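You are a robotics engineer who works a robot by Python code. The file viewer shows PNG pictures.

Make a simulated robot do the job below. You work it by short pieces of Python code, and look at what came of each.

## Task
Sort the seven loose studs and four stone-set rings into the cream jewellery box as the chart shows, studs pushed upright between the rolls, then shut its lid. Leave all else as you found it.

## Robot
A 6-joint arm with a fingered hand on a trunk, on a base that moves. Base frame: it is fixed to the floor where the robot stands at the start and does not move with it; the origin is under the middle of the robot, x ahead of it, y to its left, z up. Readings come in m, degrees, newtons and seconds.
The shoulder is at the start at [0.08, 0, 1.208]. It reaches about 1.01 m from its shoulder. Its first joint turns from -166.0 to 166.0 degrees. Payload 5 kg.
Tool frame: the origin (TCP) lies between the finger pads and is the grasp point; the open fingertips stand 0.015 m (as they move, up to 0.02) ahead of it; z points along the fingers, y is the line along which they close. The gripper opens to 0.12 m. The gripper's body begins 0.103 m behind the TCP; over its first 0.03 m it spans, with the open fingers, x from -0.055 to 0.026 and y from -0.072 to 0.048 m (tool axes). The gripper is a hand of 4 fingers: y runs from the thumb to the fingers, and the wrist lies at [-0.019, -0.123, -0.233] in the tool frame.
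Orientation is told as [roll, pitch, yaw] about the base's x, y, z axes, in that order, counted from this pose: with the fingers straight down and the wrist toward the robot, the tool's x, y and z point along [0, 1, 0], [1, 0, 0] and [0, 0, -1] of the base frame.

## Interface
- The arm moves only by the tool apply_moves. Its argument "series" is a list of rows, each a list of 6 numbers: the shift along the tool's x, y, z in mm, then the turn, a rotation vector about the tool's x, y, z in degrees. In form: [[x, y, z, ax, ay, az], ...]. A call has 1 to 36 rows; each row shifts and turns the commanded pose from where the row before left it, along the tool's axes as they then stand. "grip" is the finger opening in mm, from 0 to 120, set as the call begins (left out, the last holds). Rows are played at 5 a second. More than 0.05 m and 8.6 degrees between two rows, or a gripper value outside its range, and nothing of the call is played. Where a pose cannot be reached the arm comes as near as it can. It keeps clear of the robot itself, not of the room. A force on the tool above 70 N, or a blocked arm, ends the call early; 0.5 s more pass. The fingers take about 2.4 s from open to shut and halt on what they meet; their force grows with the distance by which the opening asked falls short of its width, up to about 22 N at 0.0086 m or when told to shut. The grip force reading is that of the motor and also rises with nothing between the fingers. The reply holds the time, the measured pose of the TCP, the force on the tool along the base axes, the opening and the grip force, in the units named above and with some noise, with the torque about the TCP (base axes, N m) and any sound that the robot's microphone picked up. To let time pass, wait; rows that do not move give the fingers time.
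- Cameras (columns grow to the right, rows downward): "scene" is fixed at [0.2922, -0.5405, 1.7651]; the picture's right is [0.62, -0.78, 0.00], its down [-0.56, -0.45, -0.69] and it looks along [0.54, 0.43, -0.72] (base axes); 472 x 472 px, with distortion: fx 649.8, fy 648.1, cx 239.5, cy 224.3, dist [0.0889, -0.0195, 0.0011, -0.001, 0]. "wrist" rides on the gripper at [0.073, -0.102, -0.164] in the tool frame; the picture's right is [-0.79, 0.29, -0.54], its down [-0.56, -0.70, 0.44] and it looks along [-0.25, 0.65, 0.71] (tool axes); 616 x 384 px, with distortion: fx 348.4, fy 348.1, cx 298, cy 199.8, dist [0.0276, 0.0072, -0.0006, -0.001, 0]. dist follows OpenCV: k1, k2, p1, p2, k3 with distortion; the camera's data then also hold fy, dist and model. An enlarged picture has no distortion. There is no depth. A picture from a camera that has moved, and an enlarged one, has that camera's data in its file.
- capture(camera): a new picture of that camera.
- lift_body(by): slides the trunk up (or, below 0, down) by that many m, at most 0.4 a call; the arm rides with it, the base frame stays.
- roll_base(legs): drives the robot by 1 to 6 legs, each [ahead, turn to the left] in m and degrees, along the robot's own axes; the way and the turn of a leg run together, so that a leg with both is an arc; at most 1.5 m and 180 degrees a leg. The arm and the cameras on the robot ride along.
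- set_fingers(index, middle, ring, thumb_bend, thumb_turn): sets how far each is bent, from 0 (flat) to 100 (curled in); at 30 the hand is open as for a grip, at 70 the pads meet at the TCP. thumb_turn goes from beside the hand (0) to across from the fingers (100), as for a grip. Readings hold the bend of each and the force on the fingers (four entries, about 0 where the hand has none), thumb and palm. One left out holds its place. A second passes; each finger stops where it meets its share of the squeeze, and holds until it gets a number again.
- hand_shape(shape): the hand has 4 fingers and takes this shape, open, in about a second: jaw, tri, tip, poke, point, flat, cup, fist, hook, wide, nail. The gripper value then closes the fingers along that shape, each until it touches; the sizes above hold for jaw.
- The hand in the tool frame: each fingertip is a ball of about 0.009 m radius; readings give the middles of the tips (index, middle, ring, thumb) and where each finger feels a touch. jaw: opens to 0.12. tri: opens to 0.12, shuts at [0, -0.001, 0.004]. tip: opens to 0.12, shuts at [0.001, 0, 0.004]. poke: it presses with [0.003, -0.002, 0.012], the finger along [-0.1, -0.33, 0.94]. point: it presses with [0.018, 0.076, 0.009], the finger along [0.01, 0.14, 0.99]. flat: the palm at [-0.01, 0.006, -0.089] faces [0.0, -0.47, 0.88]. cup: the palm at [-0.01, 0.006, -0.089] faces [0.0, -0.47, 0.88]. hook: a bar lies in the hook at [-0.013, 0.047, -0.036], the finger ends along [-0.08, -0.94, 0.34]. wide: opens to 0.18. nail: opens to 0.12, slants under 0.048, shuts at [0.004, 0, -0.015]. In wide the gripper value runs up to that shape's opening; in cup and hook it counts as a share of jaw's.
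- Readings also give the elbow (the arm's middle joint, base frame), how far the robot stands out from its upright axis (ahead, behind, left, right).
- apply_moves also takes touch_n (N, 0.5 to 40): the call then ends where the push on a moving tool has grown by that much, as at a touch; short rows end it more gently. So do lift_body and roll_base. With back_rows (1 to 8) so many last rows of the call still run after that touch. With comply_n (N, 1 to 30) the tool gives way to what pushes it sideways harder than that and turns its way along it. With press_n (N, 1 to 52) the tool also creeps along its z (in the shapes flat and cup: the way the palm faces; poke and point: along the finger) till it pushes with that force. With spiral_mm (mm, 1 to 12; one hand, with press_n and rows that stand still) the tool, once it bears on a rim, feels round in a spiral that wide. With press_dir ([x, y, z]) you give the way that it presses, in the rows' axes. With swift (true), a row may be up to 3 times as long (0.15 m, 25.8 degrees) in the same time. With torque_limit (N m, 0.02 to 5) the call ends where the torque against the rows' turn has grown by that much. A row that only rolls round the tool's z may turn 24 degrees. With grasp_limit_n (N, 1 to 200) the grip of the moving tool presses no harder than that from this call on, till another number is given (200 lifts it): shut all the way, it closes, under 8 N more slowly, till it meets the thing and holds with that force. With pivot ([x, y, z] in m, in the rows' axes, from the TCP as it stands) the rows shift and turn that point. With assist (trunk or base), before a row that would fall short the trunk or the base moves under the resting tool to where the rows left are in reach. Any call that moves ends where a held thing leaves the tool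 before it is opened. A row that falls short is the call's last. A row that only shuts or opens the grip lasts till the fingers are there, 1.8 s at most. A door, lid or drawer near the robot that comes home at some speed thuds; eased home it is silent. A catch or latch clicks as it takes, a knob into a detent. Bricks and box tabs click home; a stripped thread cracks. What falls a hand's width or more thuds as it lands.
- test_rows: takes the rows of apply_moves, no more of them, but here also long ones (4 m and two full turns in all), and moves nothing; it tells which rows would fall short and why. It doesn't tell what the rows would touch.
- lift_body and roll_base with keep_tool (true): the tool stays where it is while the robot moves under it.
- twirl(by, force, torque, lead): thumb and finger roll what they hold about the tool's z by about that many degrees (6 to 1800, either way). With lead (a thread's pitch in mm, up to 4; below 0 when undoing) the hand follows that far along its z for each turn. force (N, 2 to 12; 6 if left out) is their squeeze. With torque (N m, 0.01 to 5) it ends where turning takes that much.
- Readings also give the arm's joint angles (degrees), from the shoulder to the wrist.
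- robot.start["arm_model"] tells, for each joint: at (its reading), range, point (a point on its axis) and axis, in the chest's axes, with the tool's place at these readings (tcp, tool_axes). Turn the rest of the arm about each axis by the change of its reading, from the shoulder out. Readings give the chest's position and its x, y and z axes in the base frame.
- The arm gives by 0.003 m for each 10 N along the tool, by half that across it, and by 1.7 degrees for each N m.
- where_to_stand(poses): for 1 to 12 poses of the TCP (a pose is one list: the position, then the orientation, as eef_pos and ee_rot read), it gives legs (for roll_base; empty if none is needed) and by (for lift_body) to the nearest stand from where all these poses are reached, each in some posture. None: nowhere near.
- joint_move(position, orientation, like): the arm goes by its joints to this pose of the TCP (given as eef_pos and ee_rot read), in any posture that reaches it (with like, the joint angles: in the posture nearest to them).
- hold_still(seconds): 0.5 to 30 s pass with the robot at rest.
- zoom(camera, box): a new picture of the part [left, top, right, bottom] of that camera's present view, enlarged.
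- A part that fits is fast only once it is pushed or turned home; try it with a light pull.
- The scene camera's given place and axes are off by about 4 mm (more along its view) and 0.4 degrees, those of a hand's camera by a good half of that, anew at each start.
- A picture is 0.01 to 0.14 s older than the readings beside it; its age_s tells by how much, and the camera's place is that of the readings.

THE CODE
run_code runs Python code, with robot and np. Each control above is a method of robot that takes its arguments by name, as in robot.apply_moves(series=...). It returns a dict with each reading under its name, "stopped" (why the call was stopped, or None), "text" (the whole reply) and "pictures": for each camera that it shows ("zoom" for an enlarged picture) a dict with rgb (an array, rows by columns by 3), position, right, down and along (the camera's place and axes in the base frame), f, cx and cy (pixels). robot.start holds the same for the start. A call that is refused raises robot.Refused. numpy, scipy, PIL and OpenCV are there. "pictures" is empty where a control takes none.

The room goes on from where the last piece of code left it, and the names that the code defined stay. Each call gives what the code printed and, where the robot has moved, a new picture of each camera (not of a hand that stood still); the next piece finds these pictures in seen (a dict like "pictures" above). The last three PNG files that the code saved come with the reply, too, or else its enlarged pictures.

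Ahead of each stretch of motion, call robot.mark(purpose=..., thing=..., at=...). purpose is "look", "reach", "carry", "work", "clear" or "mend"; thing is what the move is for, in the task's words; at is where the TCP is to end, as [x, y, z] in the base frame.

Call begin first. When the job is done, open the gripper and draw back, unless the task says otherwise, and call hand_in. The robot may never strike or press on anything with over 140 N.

Request:
begin()

```text
The code runs in /workdir/runs/start0.
clock: 0.0
eef_pos: [0.5902, -0.0688, 0.8967]
ee_rot: [0.1, -0.1, 0.0]
ft_force: [0.1, 0.3, 0.4]
wrist_torque: [-0.01, -0.01, -0.01]
opening: 0.1197
finger_force: 0.2
shape: jaw
bend: [30.0, 30.0, 30.0, 30.0, 97.0]
finger forces: [0.1, 0.0, 0.0, 0.0, 0.0, 0.1]
fingertips: [[0.0079, 0.0684, 0.0047], [-0.0137, 0.0684, 0.0049], [-0.0355, 0.0683, -0.0004], [-0.0001, -0.0689, 0.0012]]
joint angles: [12.8, 23.8, 0.0, 127.2, 8.4, -114.4, -6.8]
elbow: [0.2728, -0.0428, 0.8514]
trunk travel left (down, up): [-0.487, 0.353]
robot x, y, heading: [0.0004, -0.0003, -0.2]
stands out: [0.683, 0.296, 0.338, 0.338]
chest position: [-0.0001, -0.0004, 1.208]
chest axes: [[1.0, 0.0, -0.0001], [0.0, 1.0, 0.0], [0.0001, 0.0, 1.0]]
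at 0 s; pictures: scene, wrist
```

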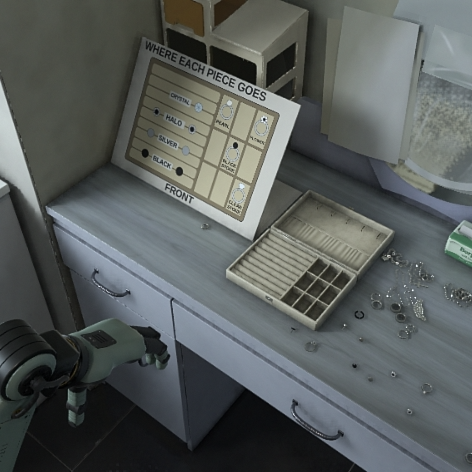

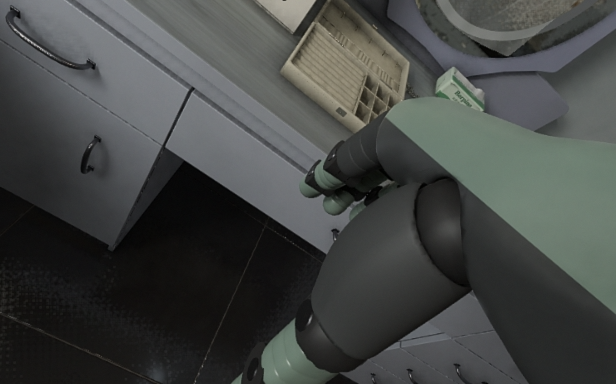

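```python
print(robot.start.keys())
print(robot.start['text'])
print(robot.start['arm_model'])
from PIL import Image
import cv2, os
def save(p,name,scale=1):
    im=Image.fromarray(p['rgb'])
    if scale!=1: im=im.resize((int(im.width*scale),int(im.height*scale)),Image.LANCZOS)
    im.save(name)
z1=robot.zoom(camera='scene',box=[110,30,310,240])
z2=robot.zoom(camera='scene',box=[210,170,410,350])
z3=robot.zoom(camera='scene',box=[280,260,472,452])
for z in (z1,z2,z3):
    p=z['pictures']['zoom']; print({k:(v if k!='rgb' else v.shape) for k,v in p.items()})
```

```text
dict_keys(['stopped', 'text', 'clock', 'eef_pos', 'ee_rot', 'ft_force', 'wrist_torque', 'opening', 'finger_force', 'shape', 'bend', 'finger forces', 'fingertips', 'joint angles', 'elbow', 'trunk travel left (down, up)', 'robot x, y, heading', 'stands out', 'chest position', 'chest axes', 'pictures', 'arm_model'])
clock: 0.0
eef_pos: [0.5902, -0.0688, 0.8967]
ee_rot: [0.1, -0.1, 0.0]
ft_force: [0.1, 0.3, 0.4]
wrist_torque: [-0.01, -0.01, -0.01]
opening: 0.1197
finger_force: 0.2
shape: jaw
bend: [30.0, 30.0, 30.0, 30.0, 97.0]
finger forces: [0.1, 0.0, 0.0, 0.0, 0.0, 0.1]
fingertips: [[0.0079, 0.0684, 0.0047], [-0.0137, 0.0684, 0.0049], [-0.0355, 0.0683, -0.0004], [-0.0001, -0.0689, 0.0012]]
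joint angles: [12.8, 23.8, 0.0, 127.2, 8.4, -114.4, -6.8]
elbow: [0.2728, -0.0428, 0.8514]
trunk travel left (down, up): [-0.487, 0.353]
robot x, y, heading: [0.0004, -0.0003, -0.2]
stands out: [0.683, 0.296, 0.338, 0.338]
chest position: [-0.0001, -0.0004, 1.208]
chest axes: [[1.0, 0.0, -0.0001], [0.0, 1.0, 0.0], [0.0001, 0.0, 1.0]]
{'at': [12.79, 23.76, 0.0, 127.19, 8.4, -114.39, -6.78], 'range': [[-164.0, 164.0], [-66.0, 124.0], [0.0, 0.0], [2.0, 147.0], [-164.0, 164.0], [-115.0, 115.0], [-172.0, 172.0]], 'point': [[0.0799, 0.0, 0.1051], [0.0799, 0.0, 0.0001], [0.1279, -0.0109, -0.1117], [0.2744, -0.0441, -0.3569], [0.3589, -0.0633, -0.2807], [0.4684, -0.0882, -0.0786], [0.5105, -0.0882, -0.1345]], 'axis': [[0.0001, 0.0, -1.0], [-0.2214, -0.9752, 0.0], [0.0, 0.0, 0.0], [-0.2214, -0.9752, 0.0], [0.4736, -0.1075, 0.8742], [-0.0945, -0.993, -0.0709], [0.6019, -0.0002, -0.7985]], 'slides': [False, False, False, False, False, False, False], 'tcp': [0.5913, -0.0688, -0.3116], 'tool_axes': [[0.0002, 1.0, -0.0001], [1.0, -0.0002, 0.0001], [0.0001, -0.0001, -1.0]]}
{'position': array([ 0.2922, -0.5405,  1.7651]), 'right': array([ 0.6216, -0.7833,  0.    ]), 'down': array([-0.5634, -0.4471, -0.6948]), 'along': array([ 0.5442,  0.4319, -0.7192]), 'f': 1466.4, 'cx': 301.9, 'cy': 436.4, 'age_s': 0.112, 'rgb': (472, 472, 3)}
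{'position': array([ 0.2922, -0.5405,  1.7651]), 'right': array([ 0.6216, -0.7833,  0.    ]), 'down': array([-0.5634, -0.4471, -0.6948]), 'along': array([ 0.5442,  0.4319, -0.7192]), 'f': 1540.5, 'cx': 69.8, 'cy': 151.7, 'age_s': 0.112, 'rgb': (472, 472, 3)}
{'position': array([ 0.2922, -0.5405,  1.7651]), 'right': array([ 0.6216, -0.7833,  0.    ]), 'down': array([-0.5634, -0.4471, -0.6948]), 'along': array([ 0.5442,  0.4319, -0.7192]), 'f': 1611.7, 'cx': -99.4, 'cy': -87.7, 'age_s': 0.112, 'rgb': (472, 472, 3)}
at 0 s; pictures: 002_zoom.png, 003_zoom.png, 004_zoom.png
```

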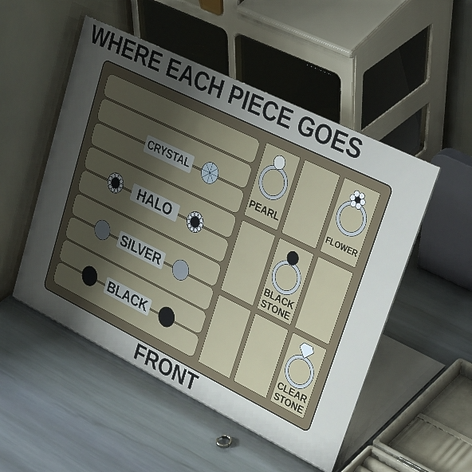

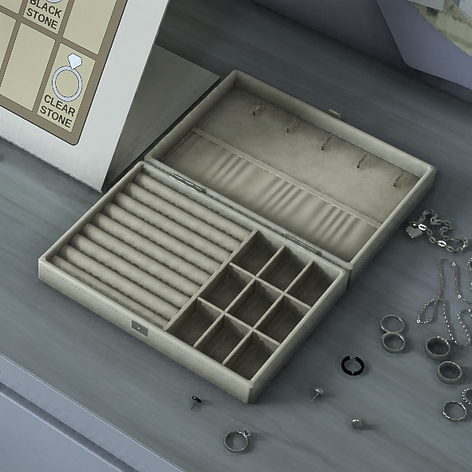

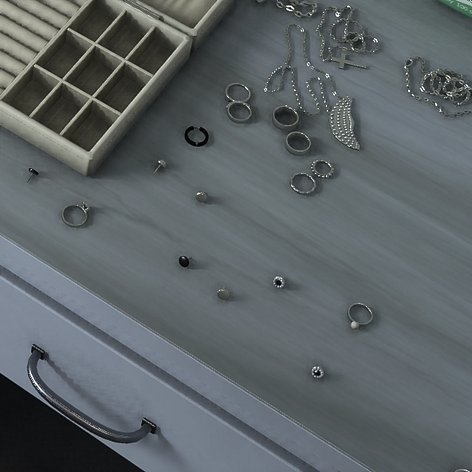

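```python
def zs(cam,box,name=None,scale=2):
    z=robot.zoom(camera=cam,box=box)['pictures']['zoom']
    if name: save(z,name,scale)
    return z
a=zs('scene',[130,55,220,185],'a.png')
b=zs('scene',[195,85,285,225],'b.png')
c=zs('scene',[280,290,380,390],'c.png')
```

```text
at 0 s; pictures: a.png, b.png, c.png
```

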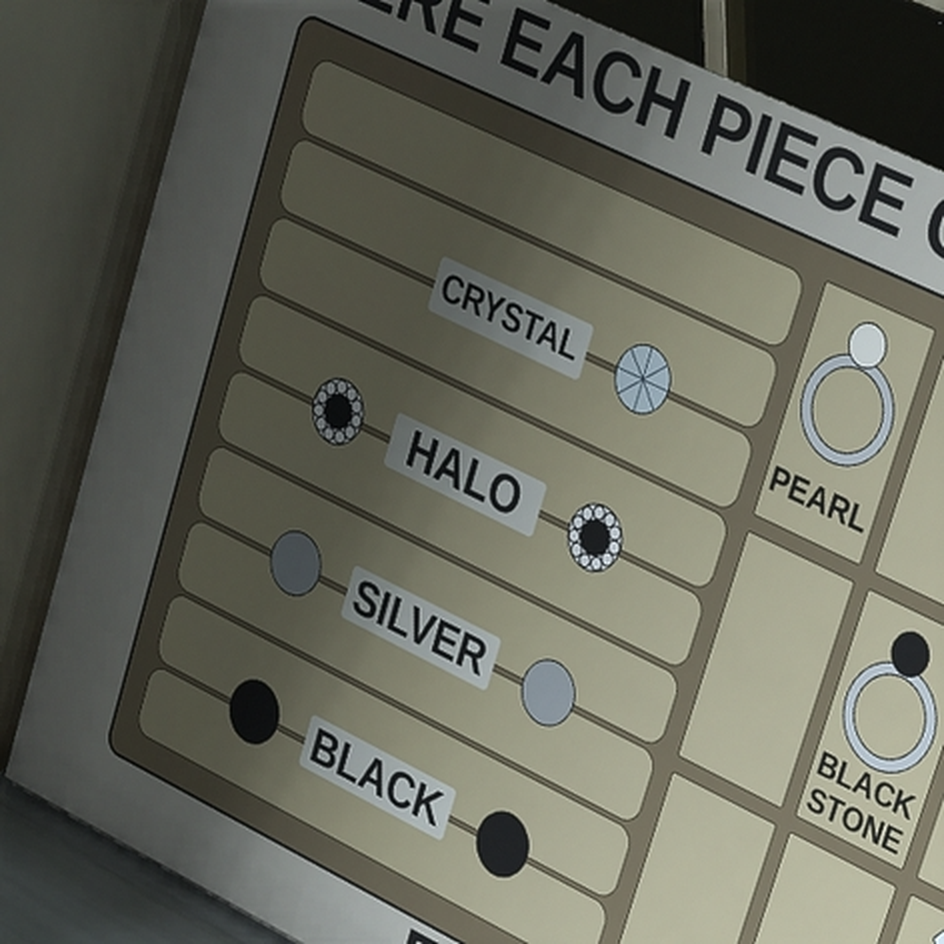

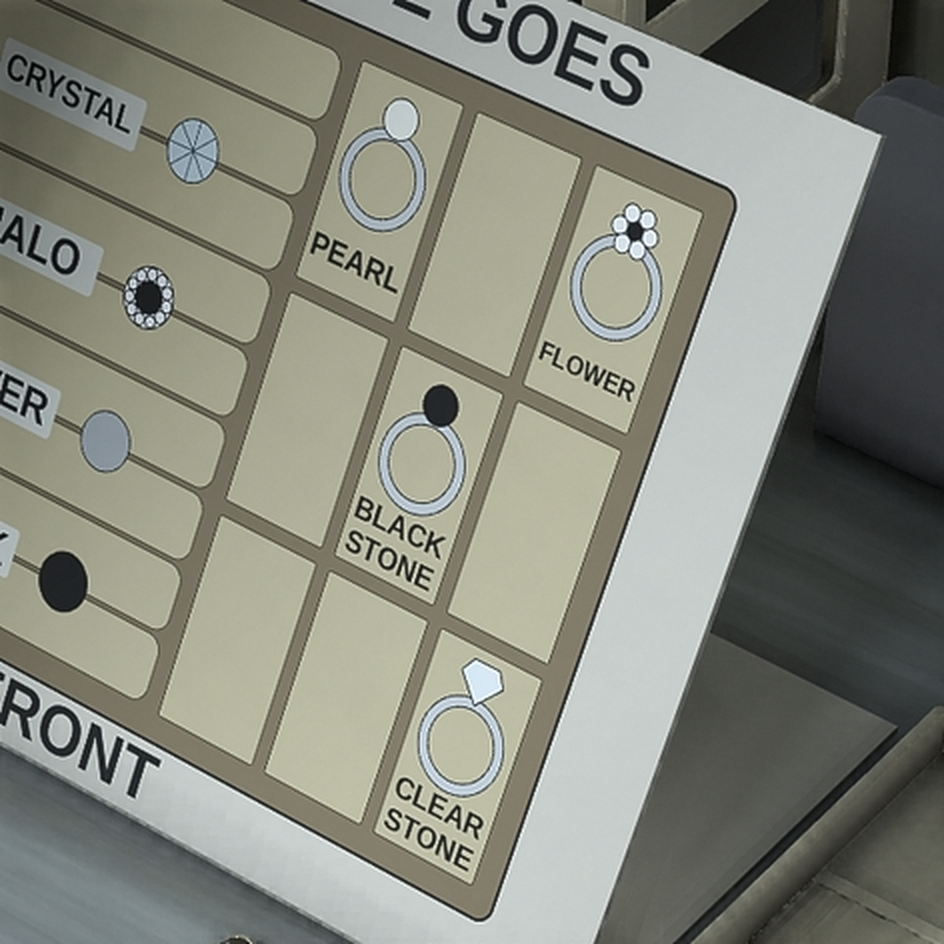

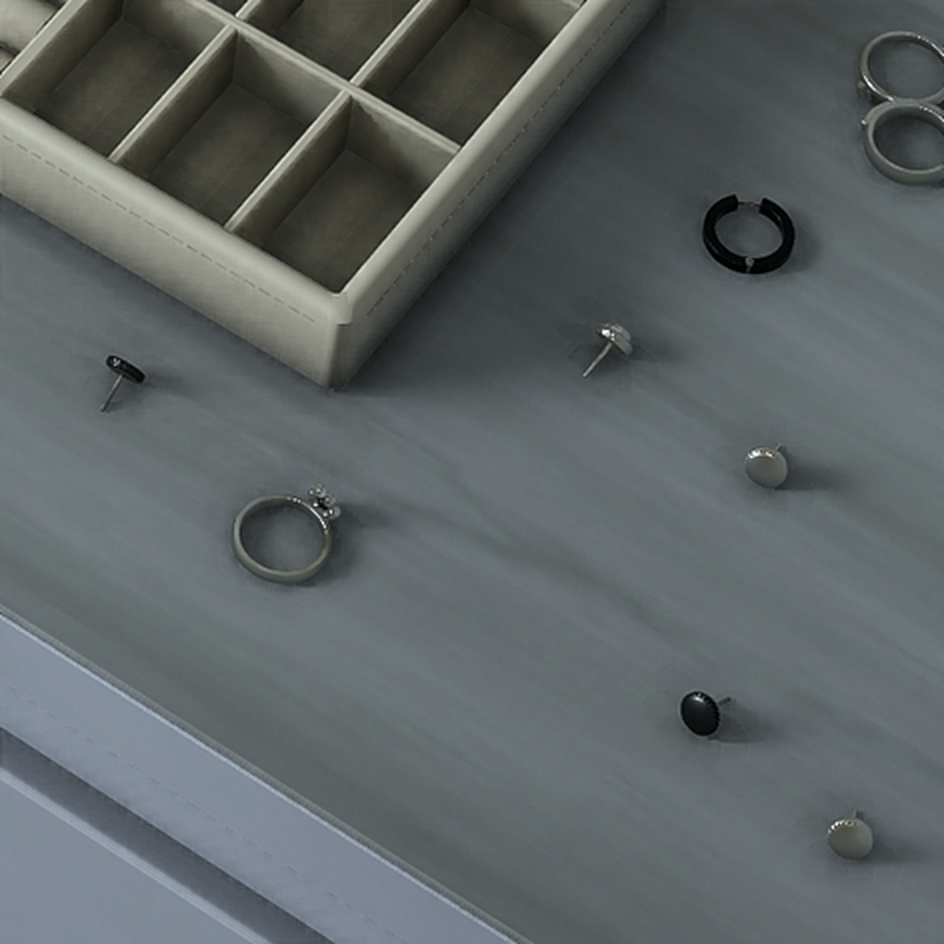

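```python
a=zs('scene',[345,340,445,440],'a.png')
b=zs('scene',[360,240,472,352],'b.png')
c=zs('scene',[400,400,472,472],'c.png')
```

```text
at 0 s; pictures: a.png, b.png, c.png
```

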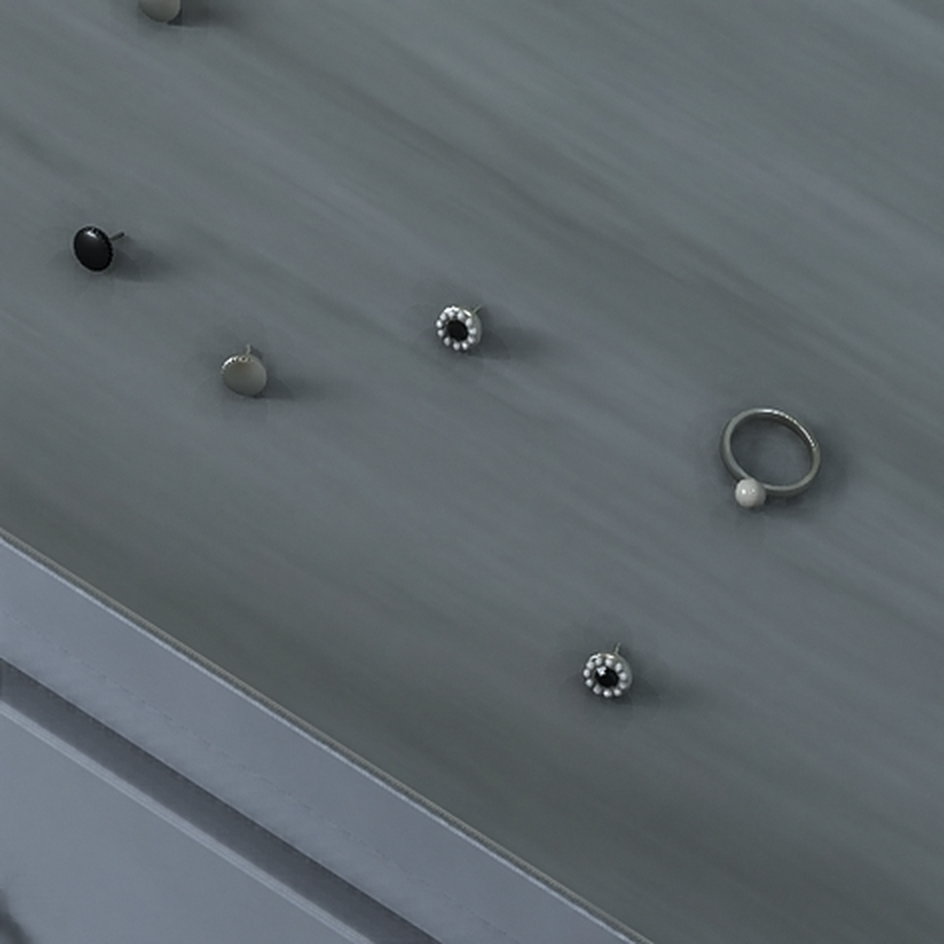

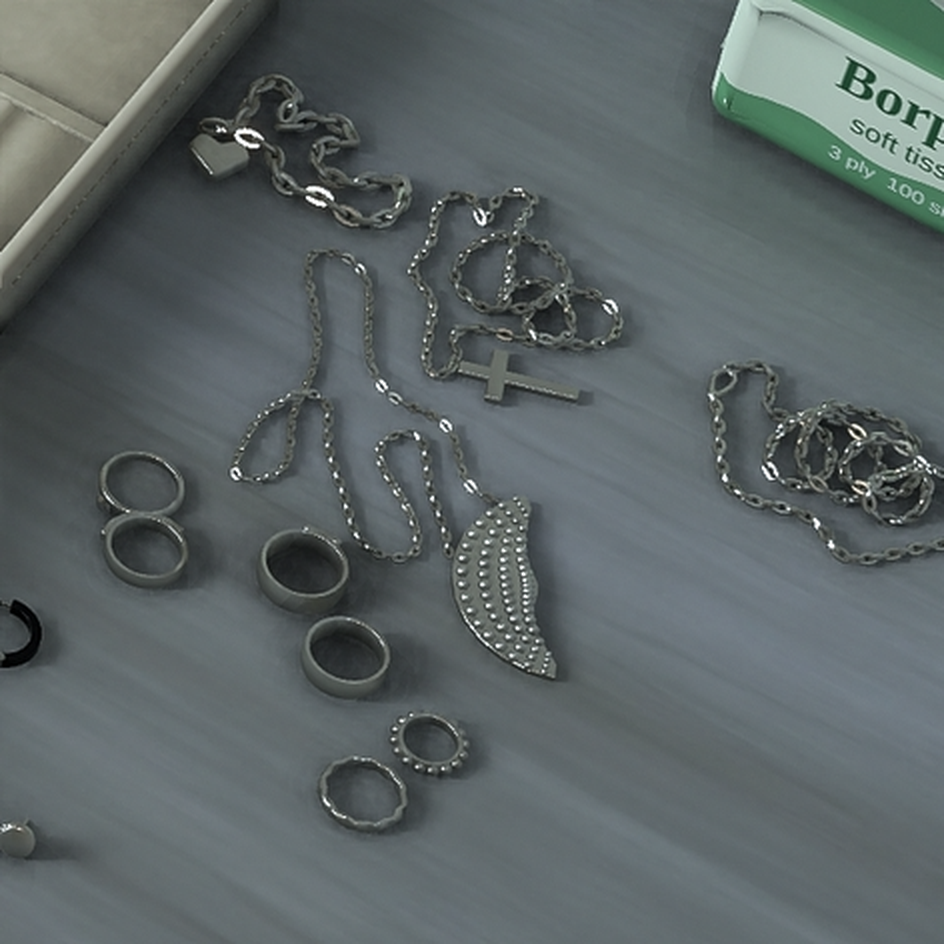

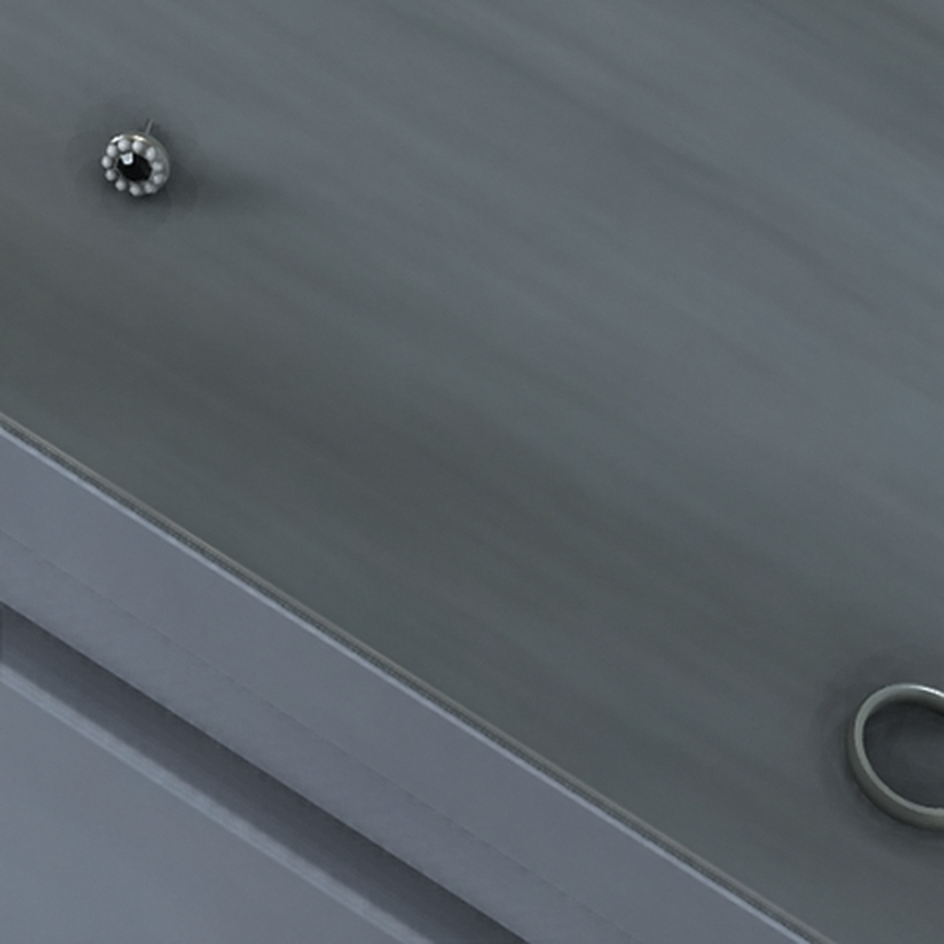

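```python
a=zs('scene',[170,190,250,270],'a.png')
b=zs('scene',[220,220,330,330],'b.png')
c=zs('scene',[360,270,440,350],'c.png')
```

```text
at 0 s; pictures: a.png, b.png, c.png
```

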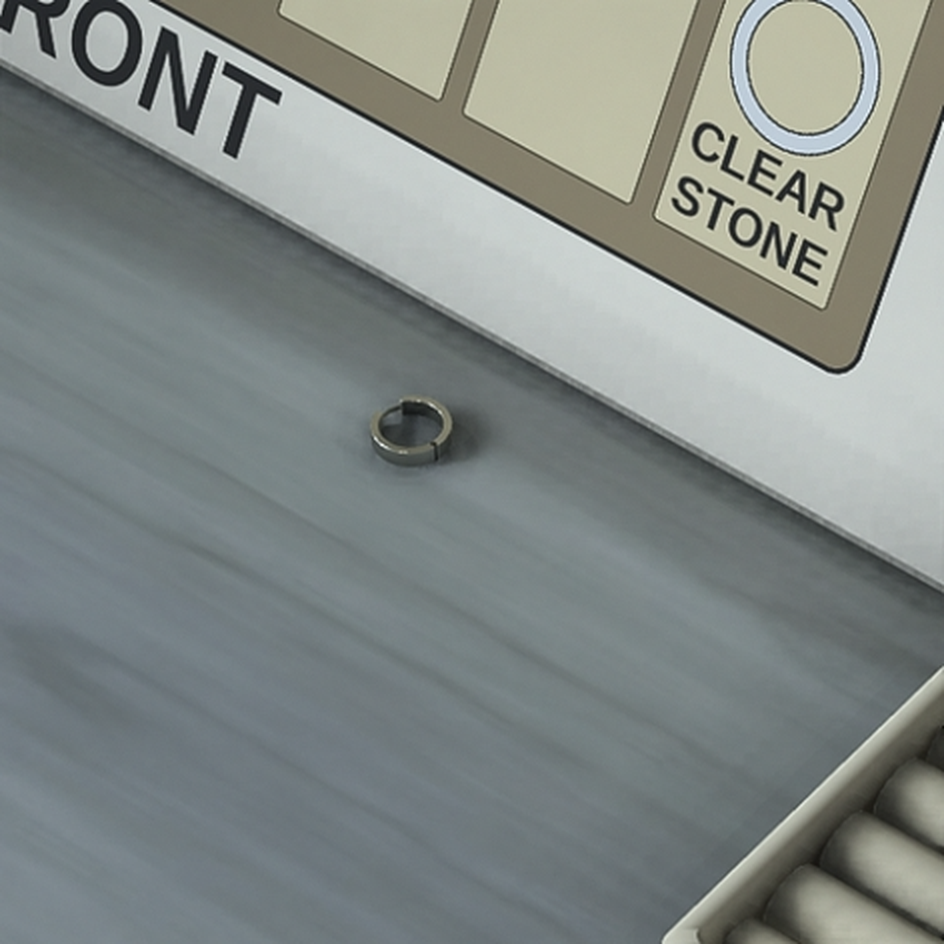

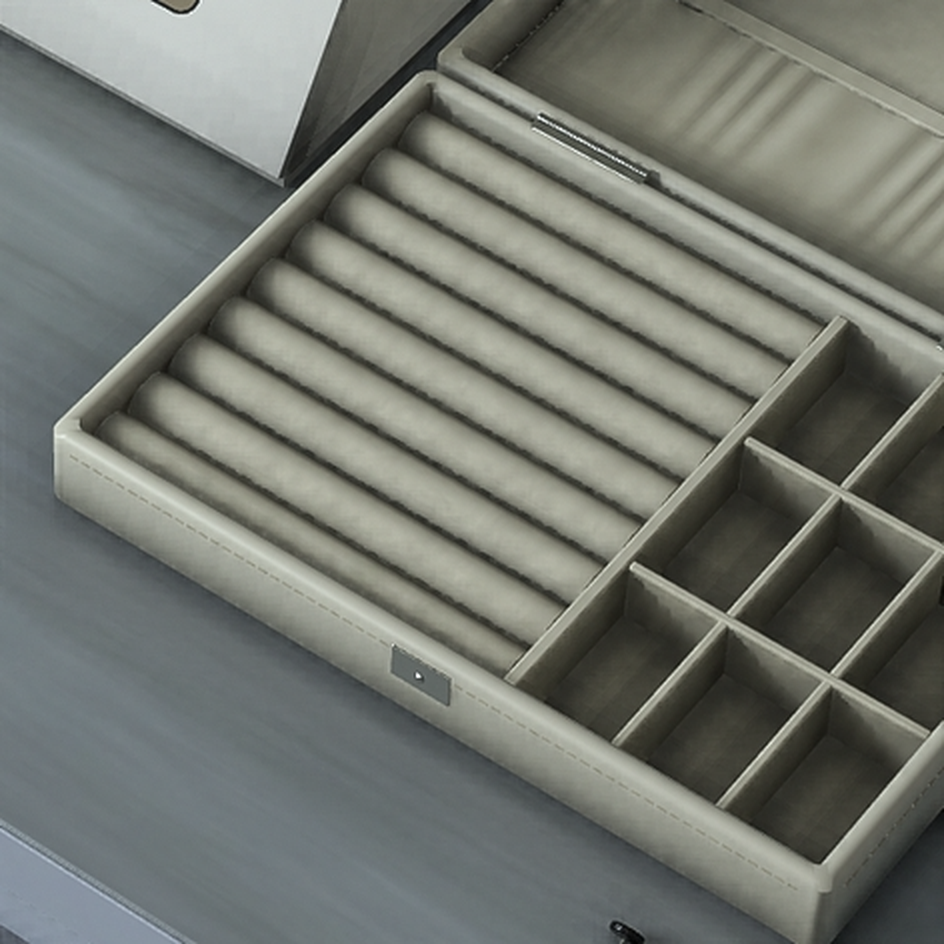

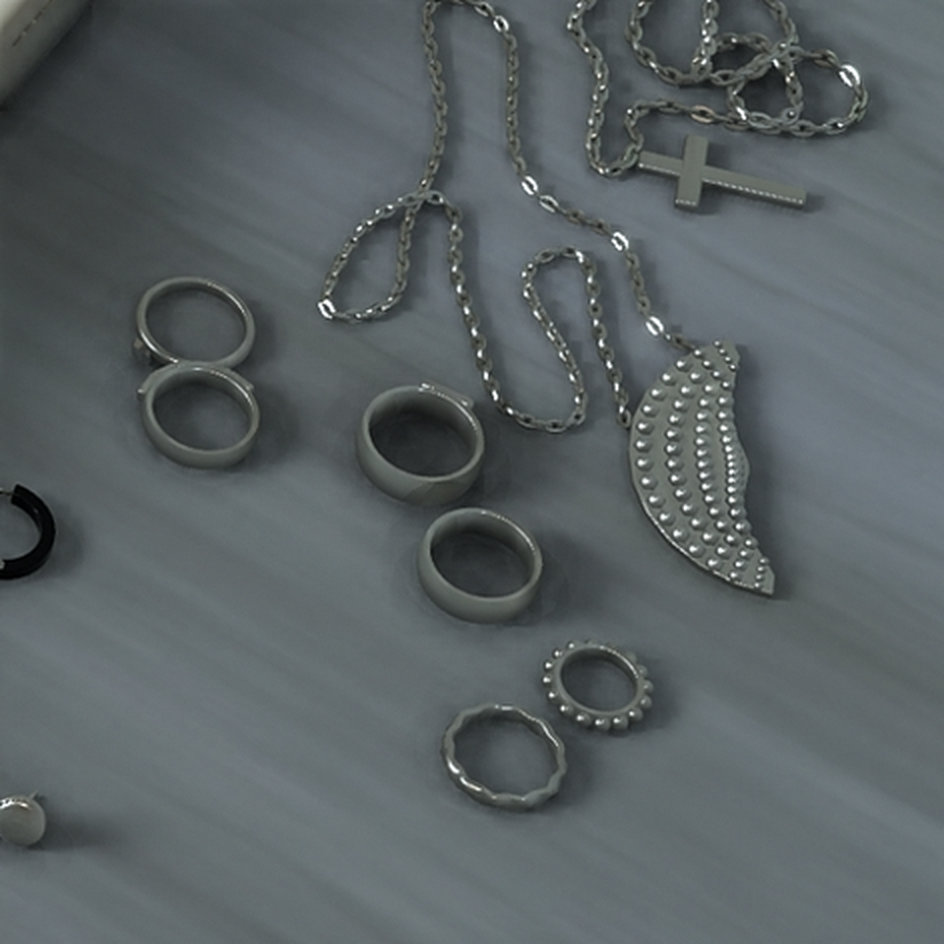

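```python
w1=zs('wrist',[260,0,420,140],'a.png')
s1=zs('scene',[215,170,405,340],'b.png')
print({k:(v if k!='rgb' else v.shape) for k,v in w1.items()})
print({k:(v if k!='rgb' else v.shape) for k,v in s1.items()})
print({k:(v if k!='rgb' else v.shape) for k,v in robot.start['pictures']['wrist'].items()})
```

```text
{'position': array([0.4912, 0.0062, 1.0614]), 'right': array([ 0.2886, -0.7887,  0.5427]), 'down': array([-0.6996, -0.5607, -0.4428]), 'along': array([ 0.6536, -0.2519, -0.7137]), 'f': 970.3, 'cx': 191.4, 'cy': 550.9, 'age_s': 0.032, 'rgb': (385, 616, 3)}
{'position': array([ 0.2922, -0.5405,  1.7651]), 'right': array([ 0.6216, -0.7833,  0.    ]), 'down': array([-0.5634, -0.4471, -0.6948]), 'along': array([ 0.5442,  0.4319, -0.7192]), 'f': 1621.7, 'cx': 61.1, 'cy': 159.6, 'age_s': 0.112, 'rgb': (472, 472, 3)}
{'position': array([0.4912, 0.0062, 1.0614]), 'right': array([ 0.2886, -0.7887,  0.5427]), 'down': array([-0.6996, -0.5607, -0.4428]), 'along': array([ 0.6536, -0.2519, -0.7137]), 'f': 348.4, 'cx': 298.0, 'cy': 199.8, 'fy': 348.1, 'dist': array([ 0.0276,  0.0072, -0.0006, -0.001 ,  0.    ]), 'model': 'radial', 'age_s': 0.032, 'rgb': (384, 616, 3)}
at 0 s; pictures: a.png, b.png
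```

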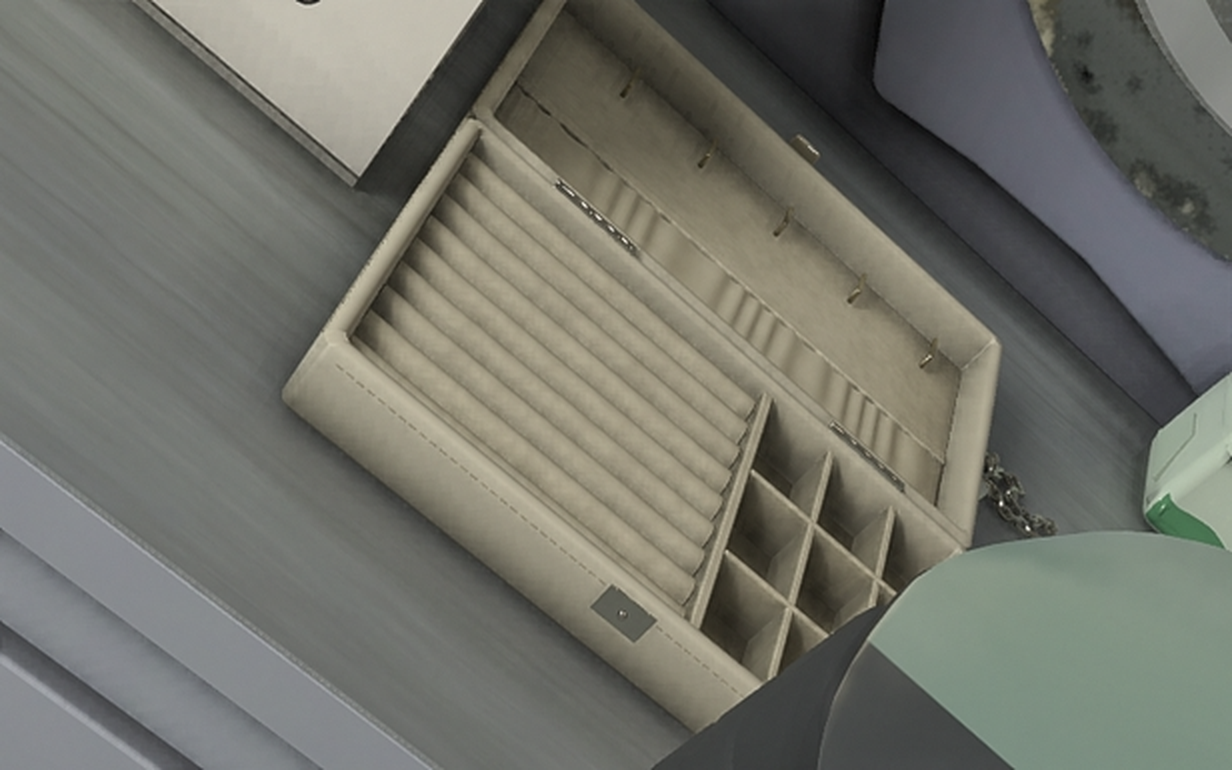

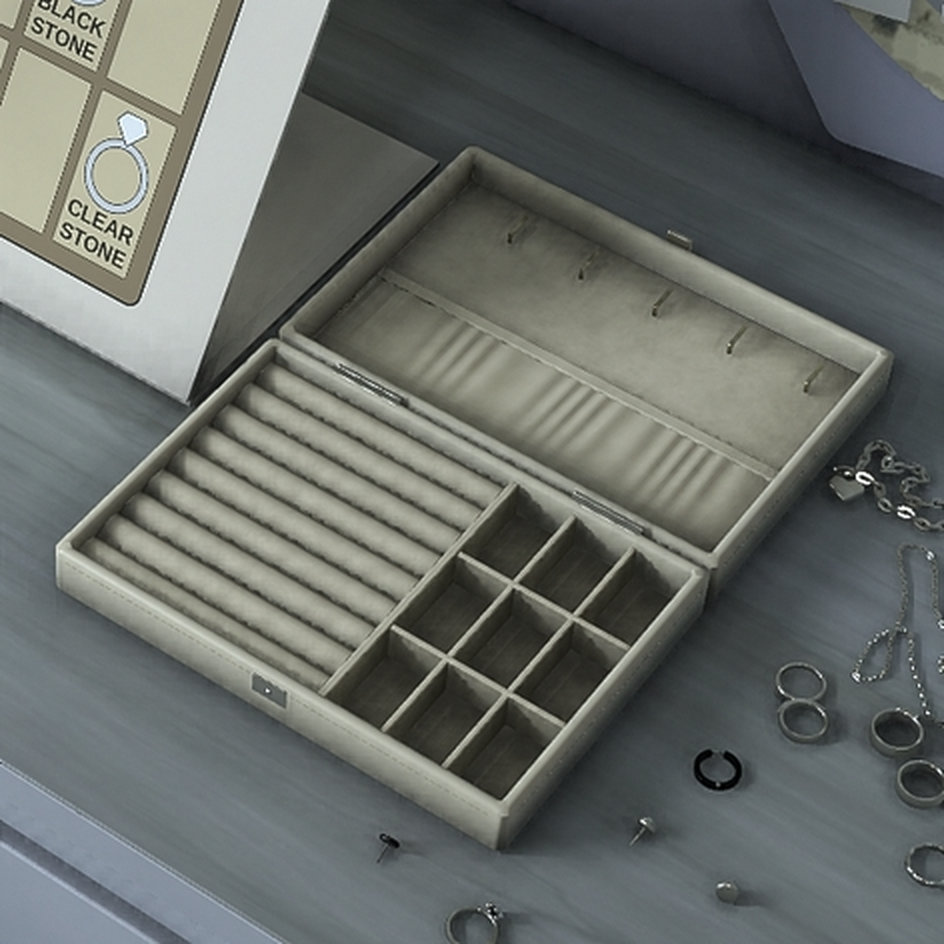

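```python
from scipy.spatial.transform import Rotation as Rot
np.set_printoptions(precision=4,suppress=True,linewidth=150)
def ray(p,u,v,s=2):
    u=(u+0.5)/s-0.5; v=(v+0.5)/s-0.5
    if 'dist' in p:
        K=np.array([[p['f'],0,p['cx']],[0,p['fy'],p['cy']],[0,0,1.]])
        x,y=cv2.undistortPoints(np.array([[[u,v]]],float),K,np.array(p['dist']))[0,0]
    else:
        x=(u-p['cx'])/p['f']; y=(v-p['cy'])/p['f']
    d=x*np.array(p['right'])+y*np.array(p['down'])+np.array(p['along'])
    return np.array(p['position']),d/np.linalg.norm(d)
def tri(*rays):
    A=np.zeros((3,3));b=np.zeros(3)
    for o,d in rays:
        M=np.eye(3)-np.outer(d,d);A+=M;b+=M@o
    X=np.linalg.solve(A,b)
    return X,[round(float(np.linalg.norm(np.cross(X-o,d)))*1000,2) for o,d in rays]
def onz(r,z):
    o,d=r; return o+d*(z-o[2])/d[2]
def proj(p,X,s=2):
    v=np.array(X)-p['position']; x=v@p['right']/(v@p['along']); y=v@p['down']/(v@p['along'])
    if 'dist' in p:
        K=np.array([[p['f'],0,p['cx']],[0,p['fy'],p['cy']],[0,0,1.]])
        u,w=cv2.projectPoints(np.array([[x,y,1.]]),np.zeros(3),np.zeros(3),K,np.array(p['dist']))[0][0,0]
    else: u=p['cx']+p['f']*x; w=p['cy']+p['f']*y
    return np.array([(u+.5)*s-.5,(w+.5)*s-.5])
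pairs={'clasp':((622,613),(269,690)),'chartcorner':((355,187),(188,404)),'FLbot':((283,399),(57,586)),'FLtop_in':((347,338),(72,545)),
'BLtop_in':((481,128),(276,347)),'divback':((766,396),(513,484)),'div1':((753,472),(458,556)),'div2':((727,552),(392,628)),'divfront':((694,624),(322,692)),
'x11':((814,523),(514,586)),'x21':((791,606),(447,659)),'lidFR':((996,342),(887,355)),'lidtab':((807,143),(680,235)),'hingeL':((558,181),(339,368)),'hingeR':((902,488),(645,530))}
for k,(a,b) in pairs.items():
    print(k,*tri(ray(w1,*a),ray(s1,*b)))
```

```text
clasp [ 0.9267 -0.1061  0.7824] [10.56, 10.56]
chartcorner [1.0282 0.0131 0.7733] [8.87, 8.87]
FLbot [ 0.9209 -0.0046  0.7725] [10.23, 10.23]
FLtop_in [ 0.9261 -0.0082  0.7946] [9.67, 9.67]
BLtop_in [ 1.0612 -0.0066  0.7946] [9.76, 9.76]
divback [ 1.0666 -0.1228  0.7875] [10.27, 10.27]
div1 [ 1.0221 -0.1267  0.7879] [10.67, 10.67]
div2 [ 0.9771 -0.1271  0.7873] [10.77, 10.77]
divfront [ 0.9355 -0.1244  0.7878] [11.01, 11.01]
x11 [ 1.0246 -0.1518  0.7867] [11.08, 11.08]
x21 [ 0.979  -0.152   0.7862] [10.9, 10.9]
lidFR [ 1.2236 -0.2047  0.7878] [11.06, 11.06]
lidtab [ 1.2228 -0.1027  0.7948] [10.19, 10.19]
hingeL [ 1.0686 -0.0336  0.7942] [10.13, 10.13]
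hingeR [ 1.0785 -0.1779  0.7887] [10.39, 10.39]
at 0 s; pictures: none, as the robot has not moved
```

```python
for i in range(4):
    r=robot.capture(camera='wrist')
    p=r['pictures']['wrist']
    print(list(r.keys()) if i==0 else '', r.get('eef_pos'),r.get('ee_rot'),p['position'],p['right'],p['down'],p['along'])
print(r['text'])
print([m for m in dir(robot) if not m.startswith('_')])
zz=zs('scene',[0,290,190,472],'a.png')
zw=zs('wrist',[200,100,460,384],'b.png')
```

```text
['stopped', 'text', 'taken', 'pictures'] None None [0.4912 0.0062 1.0614] [ 0.2886 -0.7887  0.5427] [-0.6996 -0.5607 -0.4428] [ 0.6536 -0.2519 -0.7137]
 None None [0.4912 0.0062 1.0614] [ 0.2886 -0.7887  0.5427] [-0.6996 -0.5607 -0.4428] [ 0.6536 -0.2519 -0.7137]
 None None [0.4912 0.0062 1.0614] [ 0.2886 -0.7887  0.5427] [-0.6996 -0.5607 -0.4428] [ 0.6536 -0.2519 -0.7137]
 None None [0.4912 0.0062 1.0614] [ 0.2886 -0.7887  0.5427] [-0.6996 -0.5607 -0.4428] [ 0.6536 -0.2519 -0.7137]
taken
['Refused', 'start']
at 0 s; pictures: a.png, b.png
```

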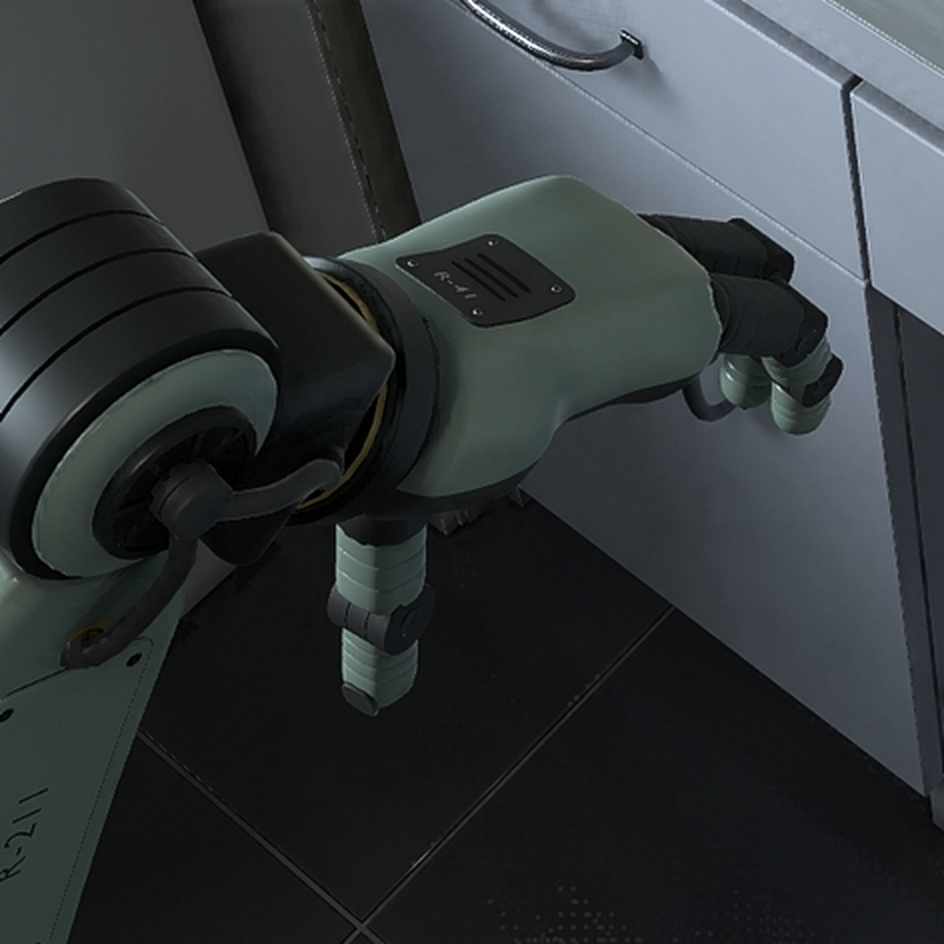

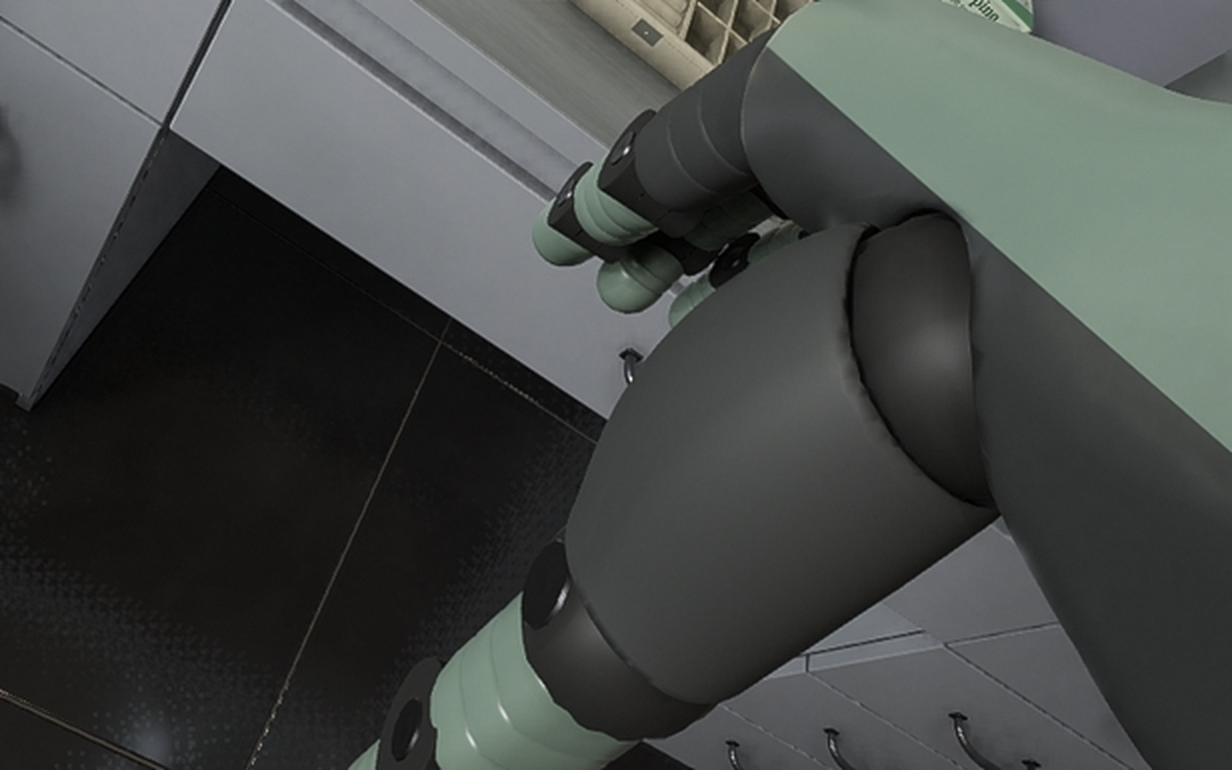

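```python
S_a=zs('scene',[280,290,380,390]); S_b=zs('scene',[345,340,445,440]); S_c=zs('scene',[400,400,472,472])
ZD=0.765
studs0={'black1':(S_a,(126,369),(103,410)),'crystal':(S_a,(615,338),(585,376)),'silver1':(S_a,(767,468),(783,444)),'black2':(S_a,(701,713),(733,699)),'silver2':(S_a,(850,838),(857,809)),
'halo1':(S_b,(459,328),(481,305)),'halo2':(S_b,(607,675),(619,644))}
for k,(p,h,t) in studs0.items():
    H=onz(ray(p,*h),ZD+0.0043);T=onz(ray(p,*t),ZD+0.0004)
    d=T-H; print(k,H,T,'len',round(np.linalg.norm(d)*1000,1),'az',round(np.degrees(np.arctan2(d[1],d[0]))))
for k,(p,h) in {'flower':(S_a,(283,538)),'pearl':(S_b,(771,452)),'ring3':(S_c,(925,755)),'edge1':(S_c,(0,418)),'edge2':(S_c,(808,940)),'edge3':(S_a,(0,612))}.items():
    print(k,onz(ray(p,*h),ZD))
o,d=ray(S_a,701,713); X=onz((o,d),ZD); print('mm/px',np.linalg.norm(X-o)/S_a['f']/2*1000)
# fingertip check
st=robot.start
am=st['arm_model']
B0=np.array([[0,1,0],[1,0,0],[0,0,-1.]]).T
def R_of(rpy): return Rot.from_euler('xyz',rpy,degrees=True).as_matrix()@B0
def rpy_of(R): return Rot.from_matrix(R@B0.T).as_euler('xyz',degrees=True)
R0=R_of([0,0,0]);P0=np.array(am['tcp'])+[0,0,1.208]
for t in st['fingertips']:
    X=P0+R0@np.array(t); print(X,proj(zw,X),proj(zz,X))
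```

```text
black1 [ 0.8974 -0.1863  0.7693] [ 0.8891 -0.187   0.7654] len 9.2 az -176
crystal [ 0.9627 -0.2569  0.7693] [ 0.9541 -0.256   0.7654] len 9.5 az 174
silver1 [ 0.9551 -0.2959  0.7693] [ 0.9644 -0.2945  0.7654] len 10.2 az 9
black2 [ 0.9008 -0.3144  0.7693] [ 0.9095 -0.3166  0.7654] len 9.8 az -14
silver2 [ 0.8952 -0.3496  0.7693] [ 0.9036 -0.3467  0.7654] len 9.7 az 19
halo1 [ 0.9279 -0.3755  0.7693] [ 0.9372 -0.3757  0.7654] len 10.1 az -1
halo2 [ 0.8828 -0.43    0.7693] [ 0.8918 -0.4283  0.7654] len 9.9 az 10
flower [ 0.8868 -0.2307  0.765 ]
pearl [ 0.9431 -0.4316  0.765 ]
ring3 [ 0.8751 -0.5409  0.765 ]
edge1 [ 0.8445 -0.4329  0.765 ]
edge2 [ 0.8454 -0.5398  0.765 ]
edge3 [ 0.8399 -0.198   0.765 ]
mm/px 0.1937563178510661
[ 0.6597 -0.0609  0.8917] [566.0729 251.9248] [724.7715 291.877 ]
[ 0.6597 -0.0825  0.8915] [628.6146 298.0035] [774.5367 328.3438]
[ 0.6596 -0.1043  0.8968] [702.4852 334.8101] [824.031 356.266]
[ 0.5224 -0.0689  0.8952] [397.8781 835.8392] [414.5146 610.3299]
at 0 s; pictures: 022_zoom.png, 023_zoom.png, 024_zoom.png
```

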